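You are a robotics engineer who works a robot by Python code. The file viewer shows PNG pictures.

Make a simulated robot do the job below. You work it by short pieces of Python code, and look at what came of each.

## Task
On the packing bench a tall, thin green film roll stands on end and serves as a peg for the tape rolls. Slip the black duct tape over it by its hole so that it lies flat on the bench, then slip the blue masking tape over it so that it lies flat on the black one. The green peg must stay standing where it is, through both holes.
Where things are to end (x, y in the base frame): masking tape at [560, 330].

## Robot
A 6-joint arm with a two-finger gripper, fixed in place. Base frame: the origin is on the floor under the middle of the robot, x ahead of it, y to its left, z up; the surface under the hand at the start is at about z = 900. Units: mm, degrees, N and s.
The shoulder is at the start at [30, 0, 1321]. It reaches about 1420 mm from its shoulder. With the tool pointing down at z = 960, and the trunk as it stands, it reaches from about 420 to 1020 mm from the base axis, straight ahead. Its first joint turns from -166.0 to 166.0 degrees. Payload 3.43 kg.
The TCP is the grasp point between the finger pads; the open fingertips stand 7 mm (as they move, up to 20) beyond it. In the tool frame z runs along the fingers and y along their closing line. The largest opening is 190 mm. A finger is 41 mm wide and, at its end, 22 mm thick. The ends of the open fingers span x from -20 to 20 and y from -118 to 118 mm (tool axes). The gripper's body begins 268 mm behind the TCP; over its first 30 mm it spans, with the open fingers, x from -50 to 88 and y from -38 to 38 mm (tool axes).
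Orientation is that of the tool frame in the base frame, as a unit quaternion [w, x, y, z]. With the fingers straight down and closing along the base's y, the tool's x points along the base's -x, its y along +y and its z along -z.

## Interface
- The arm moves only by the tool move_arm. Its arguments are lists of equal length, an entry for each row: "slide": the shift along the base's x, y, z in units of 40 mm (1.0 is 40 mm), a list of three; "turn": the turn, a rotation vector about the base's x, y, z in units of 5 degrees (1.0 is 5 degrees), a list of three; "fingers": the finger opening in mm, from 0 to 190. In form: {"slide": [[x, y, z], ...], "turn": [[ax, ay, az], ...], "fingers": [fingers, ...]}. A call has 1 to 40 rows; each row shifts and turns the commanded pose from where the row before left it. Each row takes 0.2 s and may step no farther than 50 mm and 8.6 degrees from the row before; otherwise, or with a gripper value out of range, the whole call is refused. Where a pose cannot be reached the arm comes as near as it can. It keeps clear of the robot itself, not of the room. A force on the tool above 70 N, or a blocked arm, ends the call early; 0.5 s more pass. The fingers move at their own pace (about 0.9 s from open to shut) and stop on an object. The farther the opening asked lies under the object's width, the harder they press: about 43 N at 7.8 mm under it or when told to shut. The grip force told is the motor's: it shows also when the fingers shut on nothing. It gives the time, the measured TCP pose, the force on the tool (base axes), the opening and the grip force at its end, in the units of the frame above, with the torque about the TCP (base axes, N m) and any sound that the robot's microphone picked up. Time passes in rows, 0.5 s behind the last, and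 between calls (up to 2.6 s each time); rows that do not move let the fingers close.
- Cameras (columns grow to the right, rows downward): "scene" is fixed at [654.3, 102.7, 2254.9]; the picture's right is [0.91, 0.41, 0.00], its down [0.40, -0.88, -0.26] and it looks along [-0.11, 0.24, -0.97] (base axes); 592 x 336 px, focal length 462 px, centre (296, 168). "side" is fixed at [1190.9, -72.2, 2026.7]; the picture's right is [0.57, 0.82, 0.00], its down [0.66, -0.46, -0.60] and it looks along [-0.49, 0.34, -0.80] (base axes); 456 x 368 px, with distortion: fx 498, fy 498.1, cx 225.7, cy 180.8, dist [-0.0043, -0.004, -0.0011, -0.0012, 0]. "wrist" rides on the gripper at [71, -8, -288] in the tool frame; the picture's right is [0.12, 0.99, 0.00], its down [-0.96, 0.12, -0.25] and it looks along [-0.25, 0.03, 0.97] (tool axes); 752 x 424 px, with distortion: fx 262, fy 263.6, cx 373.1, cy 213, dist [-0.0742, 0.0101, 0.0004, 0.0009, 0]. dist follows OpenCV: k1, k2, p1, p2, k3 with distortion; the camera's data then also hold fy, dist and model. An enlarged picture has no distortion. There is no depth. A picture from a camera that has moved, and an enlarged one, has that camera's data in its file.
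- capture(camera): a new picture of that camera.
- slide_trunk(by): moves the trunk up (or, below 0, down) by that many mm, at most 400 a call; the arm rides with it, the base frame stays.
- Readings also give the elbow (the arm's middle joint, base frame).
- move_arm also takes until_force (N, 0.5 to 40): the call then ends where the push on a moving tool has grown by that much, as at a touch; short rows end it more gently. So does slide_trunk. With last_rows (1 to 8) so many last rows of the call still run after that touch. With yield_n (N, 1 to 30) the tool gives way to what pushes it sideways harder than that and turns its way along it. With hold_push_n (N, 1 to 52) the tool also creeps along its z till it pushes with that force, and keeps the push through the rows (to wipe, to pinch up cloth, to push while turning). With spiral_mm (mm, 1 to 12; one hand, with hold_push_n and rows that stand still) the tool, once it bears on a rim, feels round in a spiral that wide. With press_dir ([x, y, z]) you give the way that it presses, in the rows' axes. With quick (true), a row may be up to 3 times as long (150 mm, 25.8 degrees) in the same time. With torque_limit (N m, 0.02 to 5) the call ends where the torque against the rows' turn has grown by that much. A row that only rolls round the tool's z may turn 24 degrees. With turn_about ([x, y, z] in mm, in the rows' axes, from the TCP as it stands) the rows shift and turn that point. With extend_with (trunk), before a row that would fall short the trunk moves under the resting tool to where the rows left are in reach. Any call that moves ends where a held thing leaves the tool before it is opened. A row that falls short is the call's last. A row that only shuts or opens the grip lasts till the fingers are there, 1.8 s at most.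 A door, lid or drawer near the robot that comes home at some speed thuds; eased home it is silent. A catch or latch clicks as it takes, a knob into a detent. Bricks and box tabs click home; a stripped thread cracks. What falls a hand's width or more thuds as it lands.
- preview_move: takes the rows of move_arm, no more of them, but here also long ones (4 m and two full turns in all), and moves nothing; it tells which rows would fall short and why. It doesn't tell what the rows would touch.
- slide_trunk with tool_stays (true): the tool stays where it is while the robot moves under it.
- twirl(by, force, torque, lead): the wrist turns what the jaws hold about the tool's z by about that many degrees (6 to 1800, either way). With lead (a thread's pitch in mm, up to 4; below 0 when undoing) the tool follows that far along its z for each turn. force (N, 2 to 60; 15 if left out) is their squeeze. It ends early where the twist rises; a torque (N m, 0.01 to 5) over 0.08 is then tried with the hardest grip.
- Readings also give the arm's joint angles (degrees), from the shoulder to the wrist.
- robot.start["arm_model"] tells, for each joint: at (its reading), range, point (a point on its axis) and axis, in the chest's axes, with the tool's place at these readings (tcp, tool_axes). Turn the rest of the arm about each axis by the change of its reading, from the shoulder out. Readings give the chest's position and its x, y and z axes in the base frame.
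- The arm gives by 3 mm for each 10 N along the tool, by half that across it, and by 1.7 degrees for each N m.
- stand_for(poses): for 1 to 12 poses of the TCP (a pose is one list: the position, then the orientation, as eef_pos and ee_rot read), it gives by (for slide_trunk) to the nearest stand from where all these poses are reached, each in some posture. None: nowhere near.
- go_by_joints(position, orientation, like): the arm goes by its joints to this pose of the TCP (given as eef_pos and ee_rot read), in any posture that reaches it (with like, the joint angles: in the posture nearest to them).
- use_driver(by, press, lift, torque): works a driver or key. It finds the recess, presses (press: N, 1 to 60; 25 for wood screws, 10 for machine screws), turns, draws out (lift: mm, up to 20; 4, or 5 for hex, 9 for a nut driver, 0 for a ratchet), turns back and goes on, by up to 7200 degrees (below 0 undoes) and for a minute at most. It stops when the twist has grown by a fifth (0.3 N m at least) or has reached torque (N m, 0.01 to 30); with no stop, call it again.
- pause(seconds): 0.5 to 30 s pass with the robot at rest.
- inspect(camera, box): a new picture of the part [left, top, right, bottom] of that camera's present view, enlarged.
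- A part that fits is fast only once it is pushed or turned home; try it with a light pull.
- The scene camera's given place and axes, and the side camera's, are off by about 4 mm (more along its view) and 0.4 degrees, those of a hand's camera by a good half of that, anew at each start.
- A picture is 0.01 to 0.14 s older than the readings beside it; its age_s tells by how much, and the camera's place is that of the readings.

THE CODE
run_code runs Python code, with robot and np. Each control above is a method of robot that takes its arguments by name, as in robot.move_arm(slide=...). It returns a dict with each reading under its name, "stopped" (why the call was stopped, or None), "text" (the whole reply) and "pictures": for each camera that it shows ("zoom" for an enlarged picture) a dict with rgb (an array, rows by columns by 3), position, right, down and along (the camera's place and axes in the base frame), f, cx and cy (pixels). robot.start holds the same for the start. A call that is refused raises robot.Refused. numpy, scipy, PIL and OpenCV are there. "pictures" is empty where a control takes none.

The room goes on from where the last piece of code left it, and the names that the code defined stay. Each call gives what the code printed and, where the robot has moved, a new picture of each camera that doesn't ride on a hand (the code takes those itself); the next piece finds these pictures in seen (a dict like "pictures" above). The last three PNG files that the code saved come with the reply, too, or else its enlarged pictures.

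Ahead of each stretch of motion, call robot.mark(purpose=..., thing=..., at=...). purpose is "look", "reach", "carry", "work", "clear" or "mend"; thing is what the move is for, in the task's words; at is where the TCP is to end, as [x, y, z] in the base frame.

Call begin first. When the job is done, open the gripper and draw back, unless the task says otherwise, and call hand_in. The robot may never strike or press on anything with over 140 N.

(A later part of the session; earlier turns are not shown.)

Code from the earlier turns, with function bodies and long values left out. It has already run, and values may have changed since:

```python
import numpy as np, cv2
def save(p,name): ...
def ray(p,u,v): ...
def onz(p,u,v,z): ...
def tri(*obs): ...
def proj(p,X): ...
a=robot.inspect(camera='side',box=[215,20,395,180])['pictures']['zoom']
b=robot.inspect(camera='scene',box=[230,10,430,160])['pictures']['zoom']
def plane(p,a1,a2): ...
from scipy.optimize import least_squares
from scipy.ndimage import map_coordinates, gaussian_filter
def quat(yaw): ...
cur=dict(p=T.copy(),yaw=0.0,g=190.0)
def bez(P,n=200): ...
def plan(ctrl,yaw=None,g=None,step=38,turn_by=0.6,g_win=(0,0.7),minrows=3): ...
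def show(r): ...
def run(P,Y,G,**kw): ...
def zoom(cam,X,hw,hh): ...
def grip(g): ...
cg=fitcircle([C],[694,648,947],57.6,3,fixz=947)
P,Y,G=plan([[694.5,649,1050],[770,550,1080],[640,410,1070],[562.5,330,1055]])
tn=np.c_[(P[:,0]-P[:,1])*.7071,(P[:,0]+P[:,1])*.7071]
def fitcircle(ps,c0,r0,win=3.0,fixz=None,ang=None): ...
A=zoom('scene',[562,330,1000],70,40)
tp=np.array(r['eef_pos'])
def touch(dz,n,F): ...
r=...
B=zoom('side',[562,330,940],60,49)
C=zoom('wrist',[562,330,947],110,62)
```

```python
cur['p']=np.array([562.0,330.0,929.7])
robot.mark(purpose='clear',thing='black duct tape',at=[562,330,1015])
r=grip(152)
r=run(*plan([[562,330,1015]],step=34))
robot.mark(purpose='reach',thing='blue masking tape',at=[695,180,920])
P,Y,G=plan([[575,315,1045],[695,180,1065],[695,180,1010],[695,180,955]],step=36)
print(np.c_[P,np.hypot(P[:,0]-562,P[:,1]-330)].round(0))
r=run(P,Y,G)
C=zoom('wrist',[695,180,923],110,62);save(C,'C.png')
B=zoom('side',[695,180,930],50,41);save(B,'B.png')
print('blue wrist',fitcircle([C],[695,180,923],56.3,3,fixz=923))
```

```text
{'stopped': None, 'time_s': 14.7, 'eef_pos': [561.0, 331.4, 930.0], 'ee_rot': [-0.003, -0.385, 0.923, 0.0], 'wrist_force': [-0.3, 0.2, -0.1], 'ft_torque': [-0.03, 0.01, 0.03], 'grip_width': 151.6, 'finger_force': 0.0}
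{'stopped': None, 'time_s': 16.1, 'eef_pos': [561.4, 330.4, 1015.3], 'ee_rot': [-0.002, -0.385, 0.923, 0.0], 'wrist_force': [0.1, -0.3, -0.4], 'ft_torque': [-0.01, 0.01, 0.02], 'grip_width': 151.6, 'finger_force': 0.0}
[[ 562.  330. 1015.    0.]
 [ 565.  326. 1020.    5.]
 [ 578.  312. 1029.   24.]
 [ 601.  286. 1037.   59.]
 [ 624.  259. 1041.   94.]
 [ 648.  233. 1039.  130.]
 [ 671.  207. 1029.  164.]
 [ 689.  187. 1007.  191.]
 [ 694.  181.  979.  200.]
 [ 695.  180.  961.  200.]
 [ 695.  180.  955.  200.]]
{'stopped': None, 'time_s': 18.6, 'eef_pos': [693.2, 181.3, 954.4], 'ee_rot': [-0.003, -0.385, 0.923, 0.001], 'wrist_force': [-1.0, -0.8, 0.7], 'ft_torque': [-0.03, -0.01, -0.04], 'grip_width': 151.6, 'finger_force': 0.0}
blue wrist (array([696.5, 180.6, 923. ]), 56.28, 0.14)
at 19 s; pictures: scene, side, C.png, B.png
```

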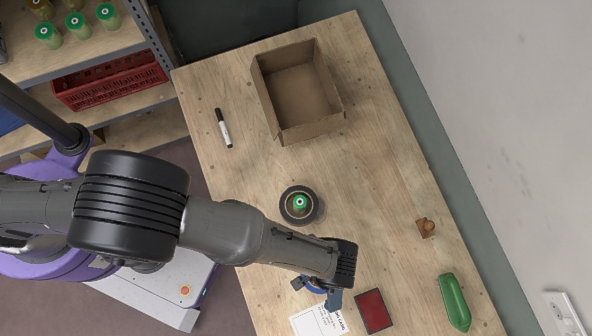

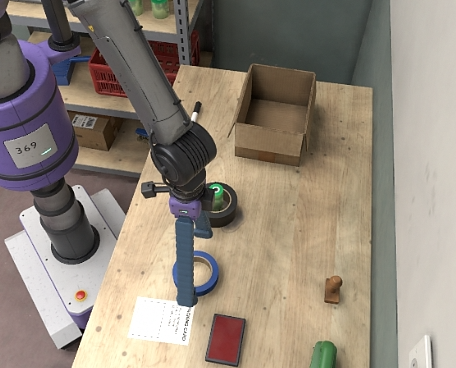

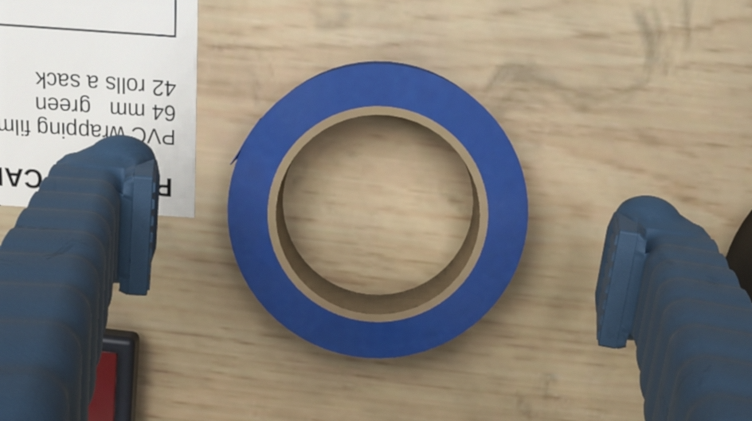

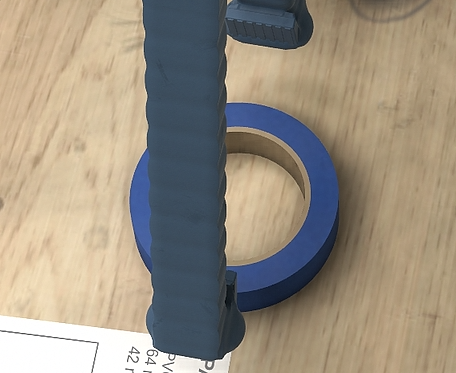

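```python
for uv in ((137,333),(105,331)):
    q=onz(C,*uv,912)-[696,180.3,0];print('ink pad t,n',((q[0]-q[1])*.7071).round(0),((q[0]+q[1])*.7071).round(0))
nmin=(q[0]+q[1])*.7071
if nmin>28:
    robot.mark(purpose='reach',thing='blue masking tape',at=[696.5,180.3,920])
    r=run(*plan([[696.8,180.3,920]],g=136,step=15,g_win=(0,1)))
    if not r['stopped'] and abs(r['wrist_force'][2])<3:
        r=grip(103)
C=zoom('wrist',[695,180,923],110,62);save(C,'C.png')
B=zoom('side',[695,180,915],50,41);save(B,'B.png')
print('blue wrist',fitcircle([C],[695.5,180.5,923],56.3,3,fixz=923))
A2=zoom('scene',[562,331,960],50,30);B2=zoom('side',[562,331,960],38,31);save(A2,'A.png')
print('black',fitcircle([A2,B2],[561,331,945],57.6,3),'peg',fitcircle([A2,B2],[563.2,331.6,992],18.3))
```

```text
ink pad t,n 89.0 62.0
ink pad t,n 102.0 63.0
{'stopped': None, 'time_s': 19.6, 'eef_pos': [696.0, 180.5, 920.2], 'ee_rot': [-0.001, -0.384, 0.923, 0.001], 'wrist_force': [-0.1, 0.1, -0.3], 'ft_torque': [0.01, -0.02, -0.03], 'grip_width': 135.6, 'finger_force': 0.0}
{'stopped': None, 'time_s': 20.4, 'eef_pos': [696.1, 179.3, 917.9], 'ee_rot': [-0.002, -0.384, 0.923, 0.001], 'wrist_force': [0.1, 0.4, -0.3], 'ft_torque': [0.0, 0.03, 0.0], 'grip_width': 108.5, 'finger_force': 25.6}
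blue wrist (array([695.8, 180. , 923. ]), 56.3, 0.23)
black (array([560.5, 330.3, 944.7]), 57.91, 0.41) peg (array([562.8, 331. , 991.4]), 18.46, 0.37)
at 20 s; pictures: scene, side, C.png, B.png, A.png
```

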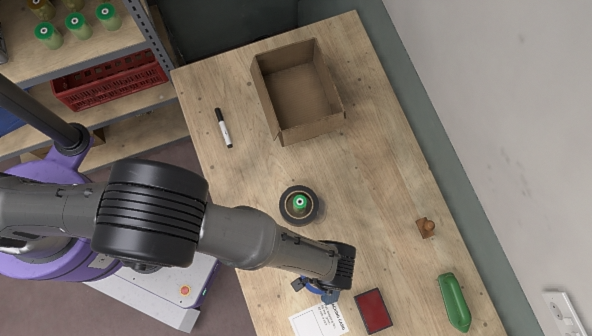

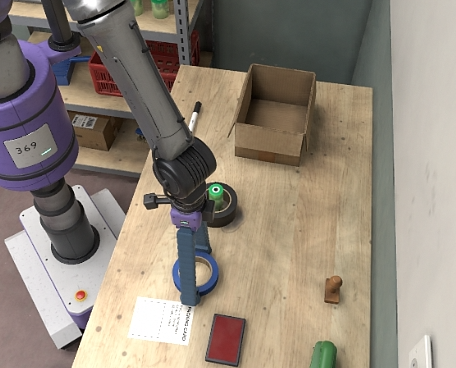

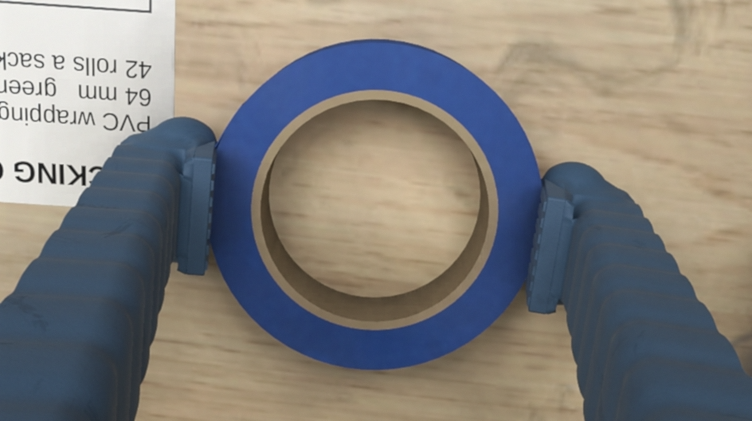

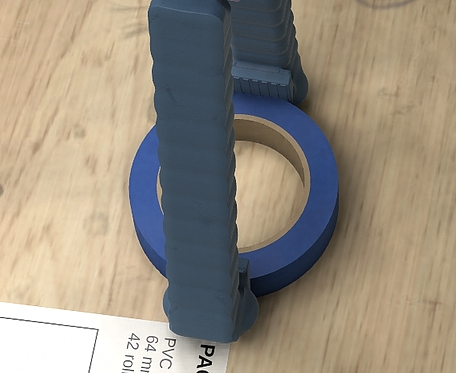

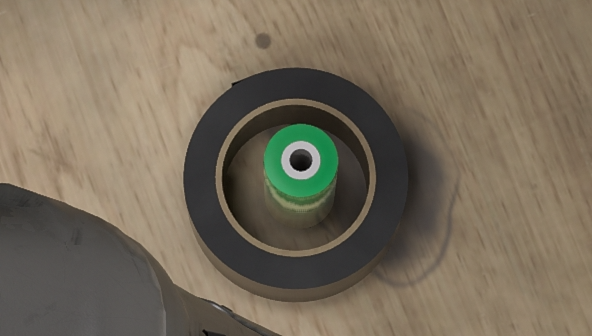

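```python
robot.mark(purpose='carry',thing='blue masking tape',at=[561,330,966])
P,Y,G=plan([[696.8,180.3,1040],[685,193,1062],[600,287,1055],[561.5,330,1042]],step=34)
print(np.c_[P,np.hypot(P[:,0]-563,P[:,1]-331)].round(0))
r=run(P,Y,G)
tp=np.array(r['eef_pos'])
C=zoom('wrist',[562,330,1030],110,62);save(C,'C.png')
B=zoom('side',[562,330,990],60,49);save(B,'B.png')
print('tape',fitcircle([C],[tp[0],tp[1]+0.5,tp[2]+5],56.3,3,fixz=tp[2]+5))
print('peg',fitcircle([C],[563,331,993],18.3,3,fixz=993))
```

```text
[[ 697.  180.  920.  202.]
 [ 697.  180.  926.  202.]
 [ 697.  181.  945.  201.]
 [ 695.  183.  977.  198.]
 [ 689.  189. 1008.  190.]
 [ 676.  203. 1033.  171.]
 [ 657.  224. 1046.  142.]
 [ 636.  248. 1051.  111.]
 [ 614.  271. 1051.   79.]
 [ 593.  295. 1049.   47.]
 [ 575.  314. 1046.   21.]
 [ 565.  326. 1043.    5.]
 [ 562.  330. 1042.    2.]]
{'stopped': None, 'time_s': 23.1, 'eef_pos': [560.4, 329.7, 1040.3], 'ee_rot': [-0.001, -0.384, 0.923, 0.0], 'wrist_force': [0.1, 0.3, -1.8], 'ft_torque': [-0.08, -0.02, 0.01], 'grip_width': 108.5, 'finger_force': 24.7}
tape (array([ 560.4,  328.8, 1045.3]), 56.1, 0.28)
peg (array([563.4, 329.7, 993. ]), 18.85, 0.29)
at 23 s; pictures: scene, side, C.png, B.png
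```

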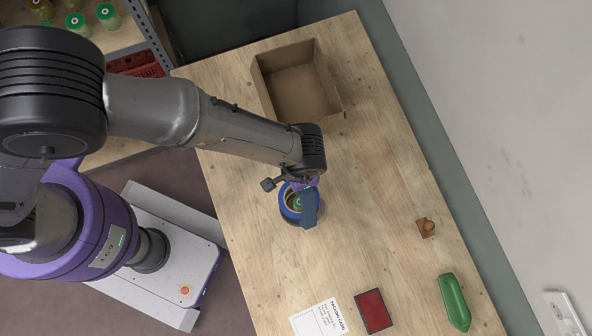

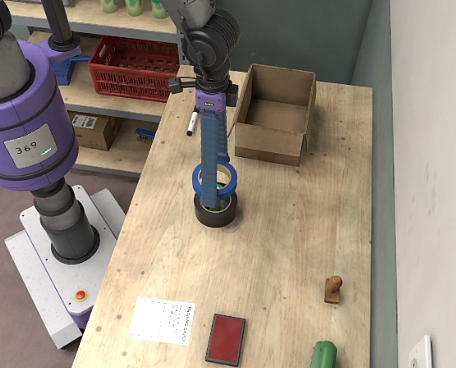

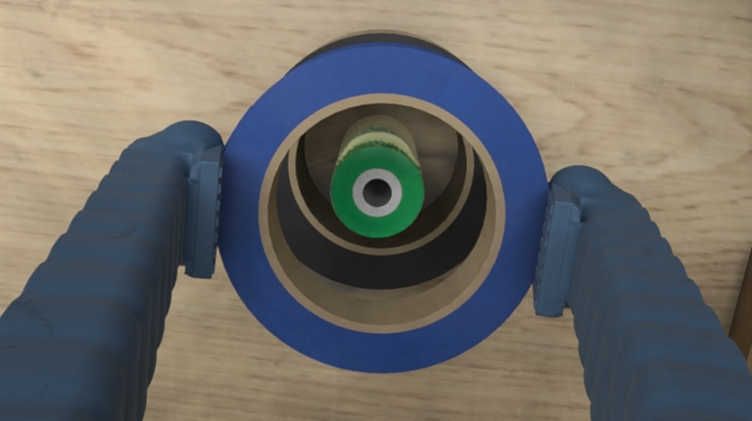

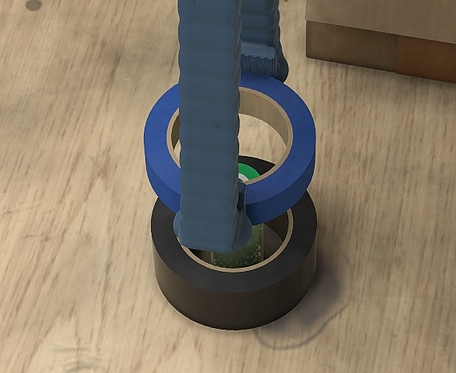

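```python
robot.mark(purpose='carry',thing='blue masking tape',at=[561,330,966])
r=run(*plan([[561.8,330.6,974]],step=20))
if not r['stopped']: r=touch(15,6,3)
B=zoom('side',[562,330,950],50,41);save(B,'B.png')
C=zoom('wrist',[562,330,971],110,62);save(C,'C.png')
print('tape',fitcircle([C],[561,330,971],56.3,3,fixz=971))
print('peg',fitcircle([C],[563.5,330.5,993],18.3,3,fixz=993))
```

```text
{'stopped': None, 'time_s': 25.0, 'eef_pos': [562.1, 331.9, 973.2], 'ee_rot': [-0.002, -0.384, 0.923, 0.001], 'wrist_force': [0.4, 1.2, -1.6], 'ft_torque': [-0.01, 0.02, -0.04], 'grip_width': 108.5, 'finger_force': 25.2}
{'stopped': "stopped in row 5: the force on the tool changed by as much as was asked; the commanded pose now lies on the row's line, as far along as the tool got", 'time_s': 26.4, 'eef_pos': [561.5, 331.4, 967.8], 'ee_rot': [-0.002, -0.384, 0.923, 0.001], 'wrist_force': [-0.3, 0.4, -0.7], 'ft_torque': [0.02, 0.01, -0.02], 'grip_width': 108.5, 'finger_force': 24.9}
time_s: 26.4
eef_pos: [561.5, 331.4, 967.8]
ee_rot: [-0.002, -0.384, 0.923, 0.001]
wrist_force: [-0.3, 0.4, -0.7]
ft_torque: [0.02, 0.01, -0.02]
grip_width: 108.5
finger_force: 24.9
joint angles: [-31.8, 37.8, 0.0, 114.4, 0.3, 27.9, -13.7]
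elbow: [356.8, 204.5, 1744.4]
joints allow a turn about the tool's z of: [180.0, -160.0]
trunk travel left (down, up): [-298.0, 142.0]
chest position: [1.6, 0.4, 1319.0]
chest axes: [[1.0, 0.0, -0.0008], [0.0, 1.0, -0.0001], [0.0008, 0.0001, 1.0]]
stopped in row 5: the force on the tool changed by as much as was asked; the commanded pose now lies on the row's line, as far along as the tool got
tape (array([559.1, 328.1, 971. ]), 56.48, 0.34)
peg (array([562.8, 329. , 993. ]), 18.33, 0.02)
at 26 s; pictures: scene, side, B.png, C.png
```

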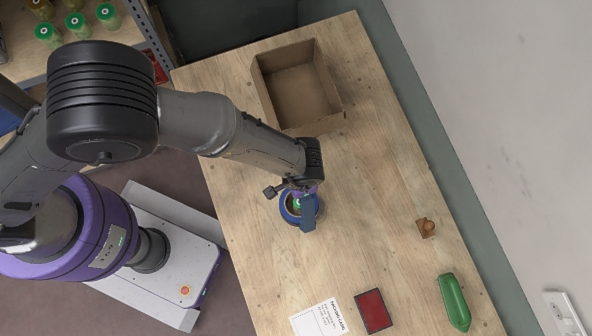

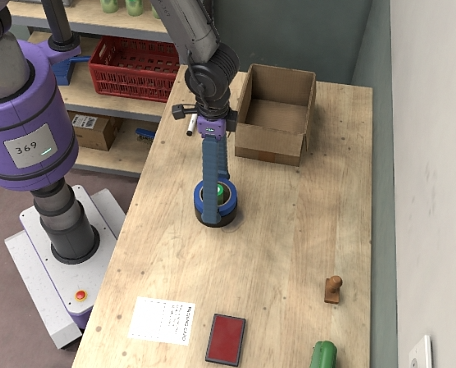

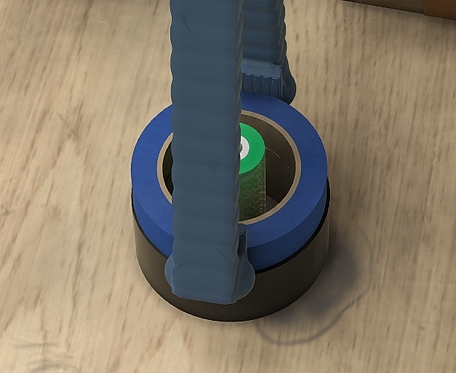

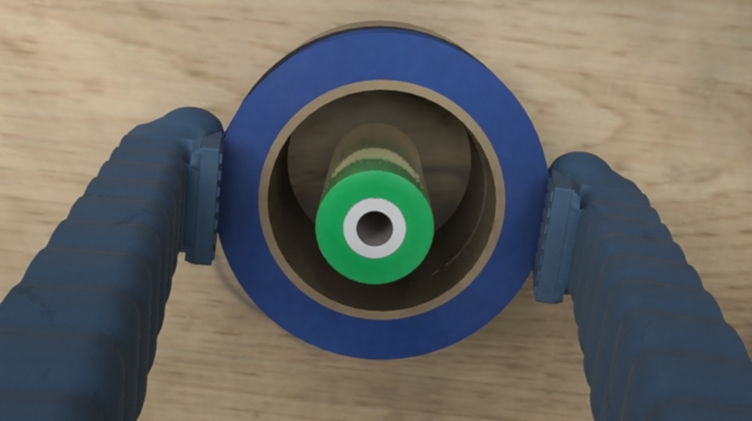

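```python
robot.mark(purpose='clear',thing='blue masking tape',at=[561.5,331.4,1150])
r=grip(146)
r=run(*plan([[561.5,331.4,1150]],step=38))
A=zoom('scene',[562,331,960],50,30);B=zoom('side',[562,331,950],45,37);C=zoom('wrist',[562,330,971],70,40)
save(A,'A.png');save(B,'B.png');save(C,'C.png')
print('blue',fitcircle([B,C],[560,330,970],56.3,3),'peg',fitcircle([B,C],[563.2,331,992],18.3))
```

```text
{'stopped': None, 'time_s': 27.0, 'eef_pos': [561.1, 329.7, 968.3], 'ee_rot': [-0.002, -0.384, 0.923, 0.001], 'wrist_force': [0.2, 0.8, 0.2], 'ft_torque': [0.0, -0.02, -0.01], 'grip_width': 145.6, 'finger_force': 0.0}
{'stopped': None, 'time_s': 29.0, 'eef_pos': [562.9, 330.4, 1150.8], 'ee_rot': [-0.002, -0.384, 0.923, 0.001], 'wrist_force': [0.9, -0.1, -0.9], 'ft_torque': [-0.02, -0.04, 0.0], 'grip_width': 145.6, 'finger_force': 0.0}
blue (array([560.8, 331.2, 971.2]), 56.18, 0.47) peg (array([563.8, 331.6, 992.6]), 18.31, 0.32)
at 29 s; pictures: scene, side, A.png, B.png, C.png
```

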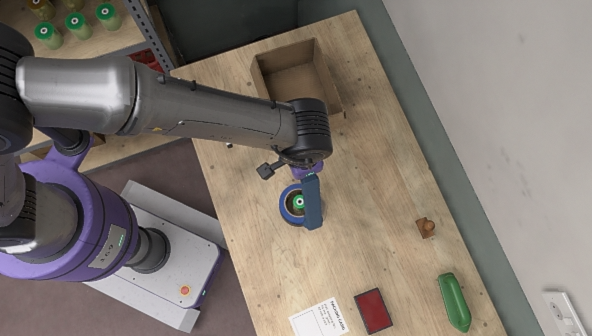

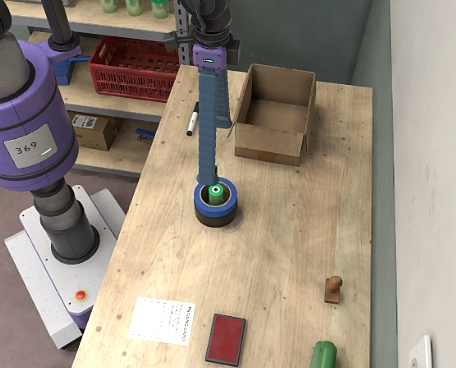

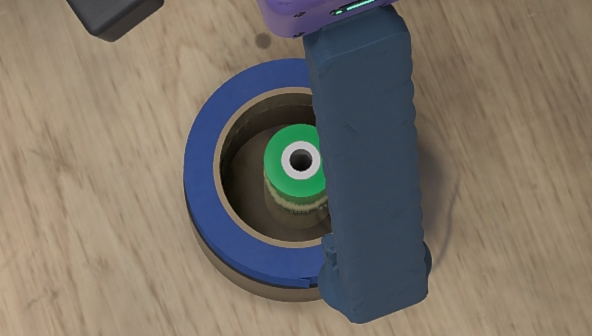

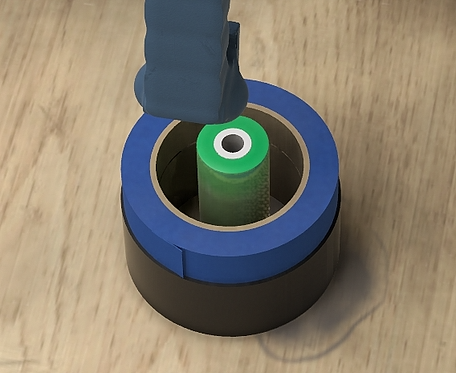

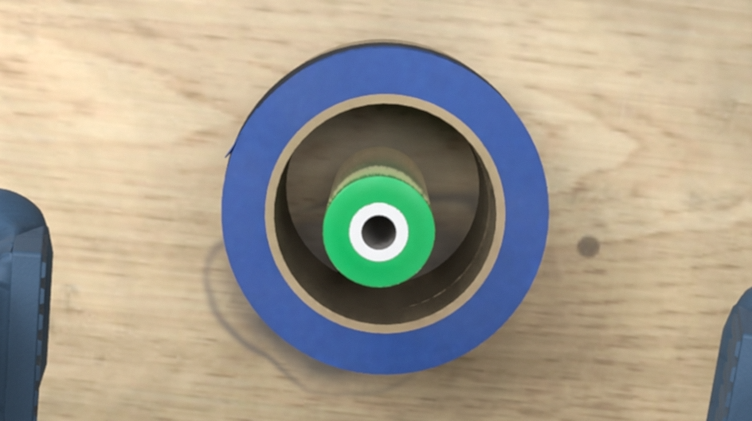

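Request:
hand_in()

```text
Handed in.
```

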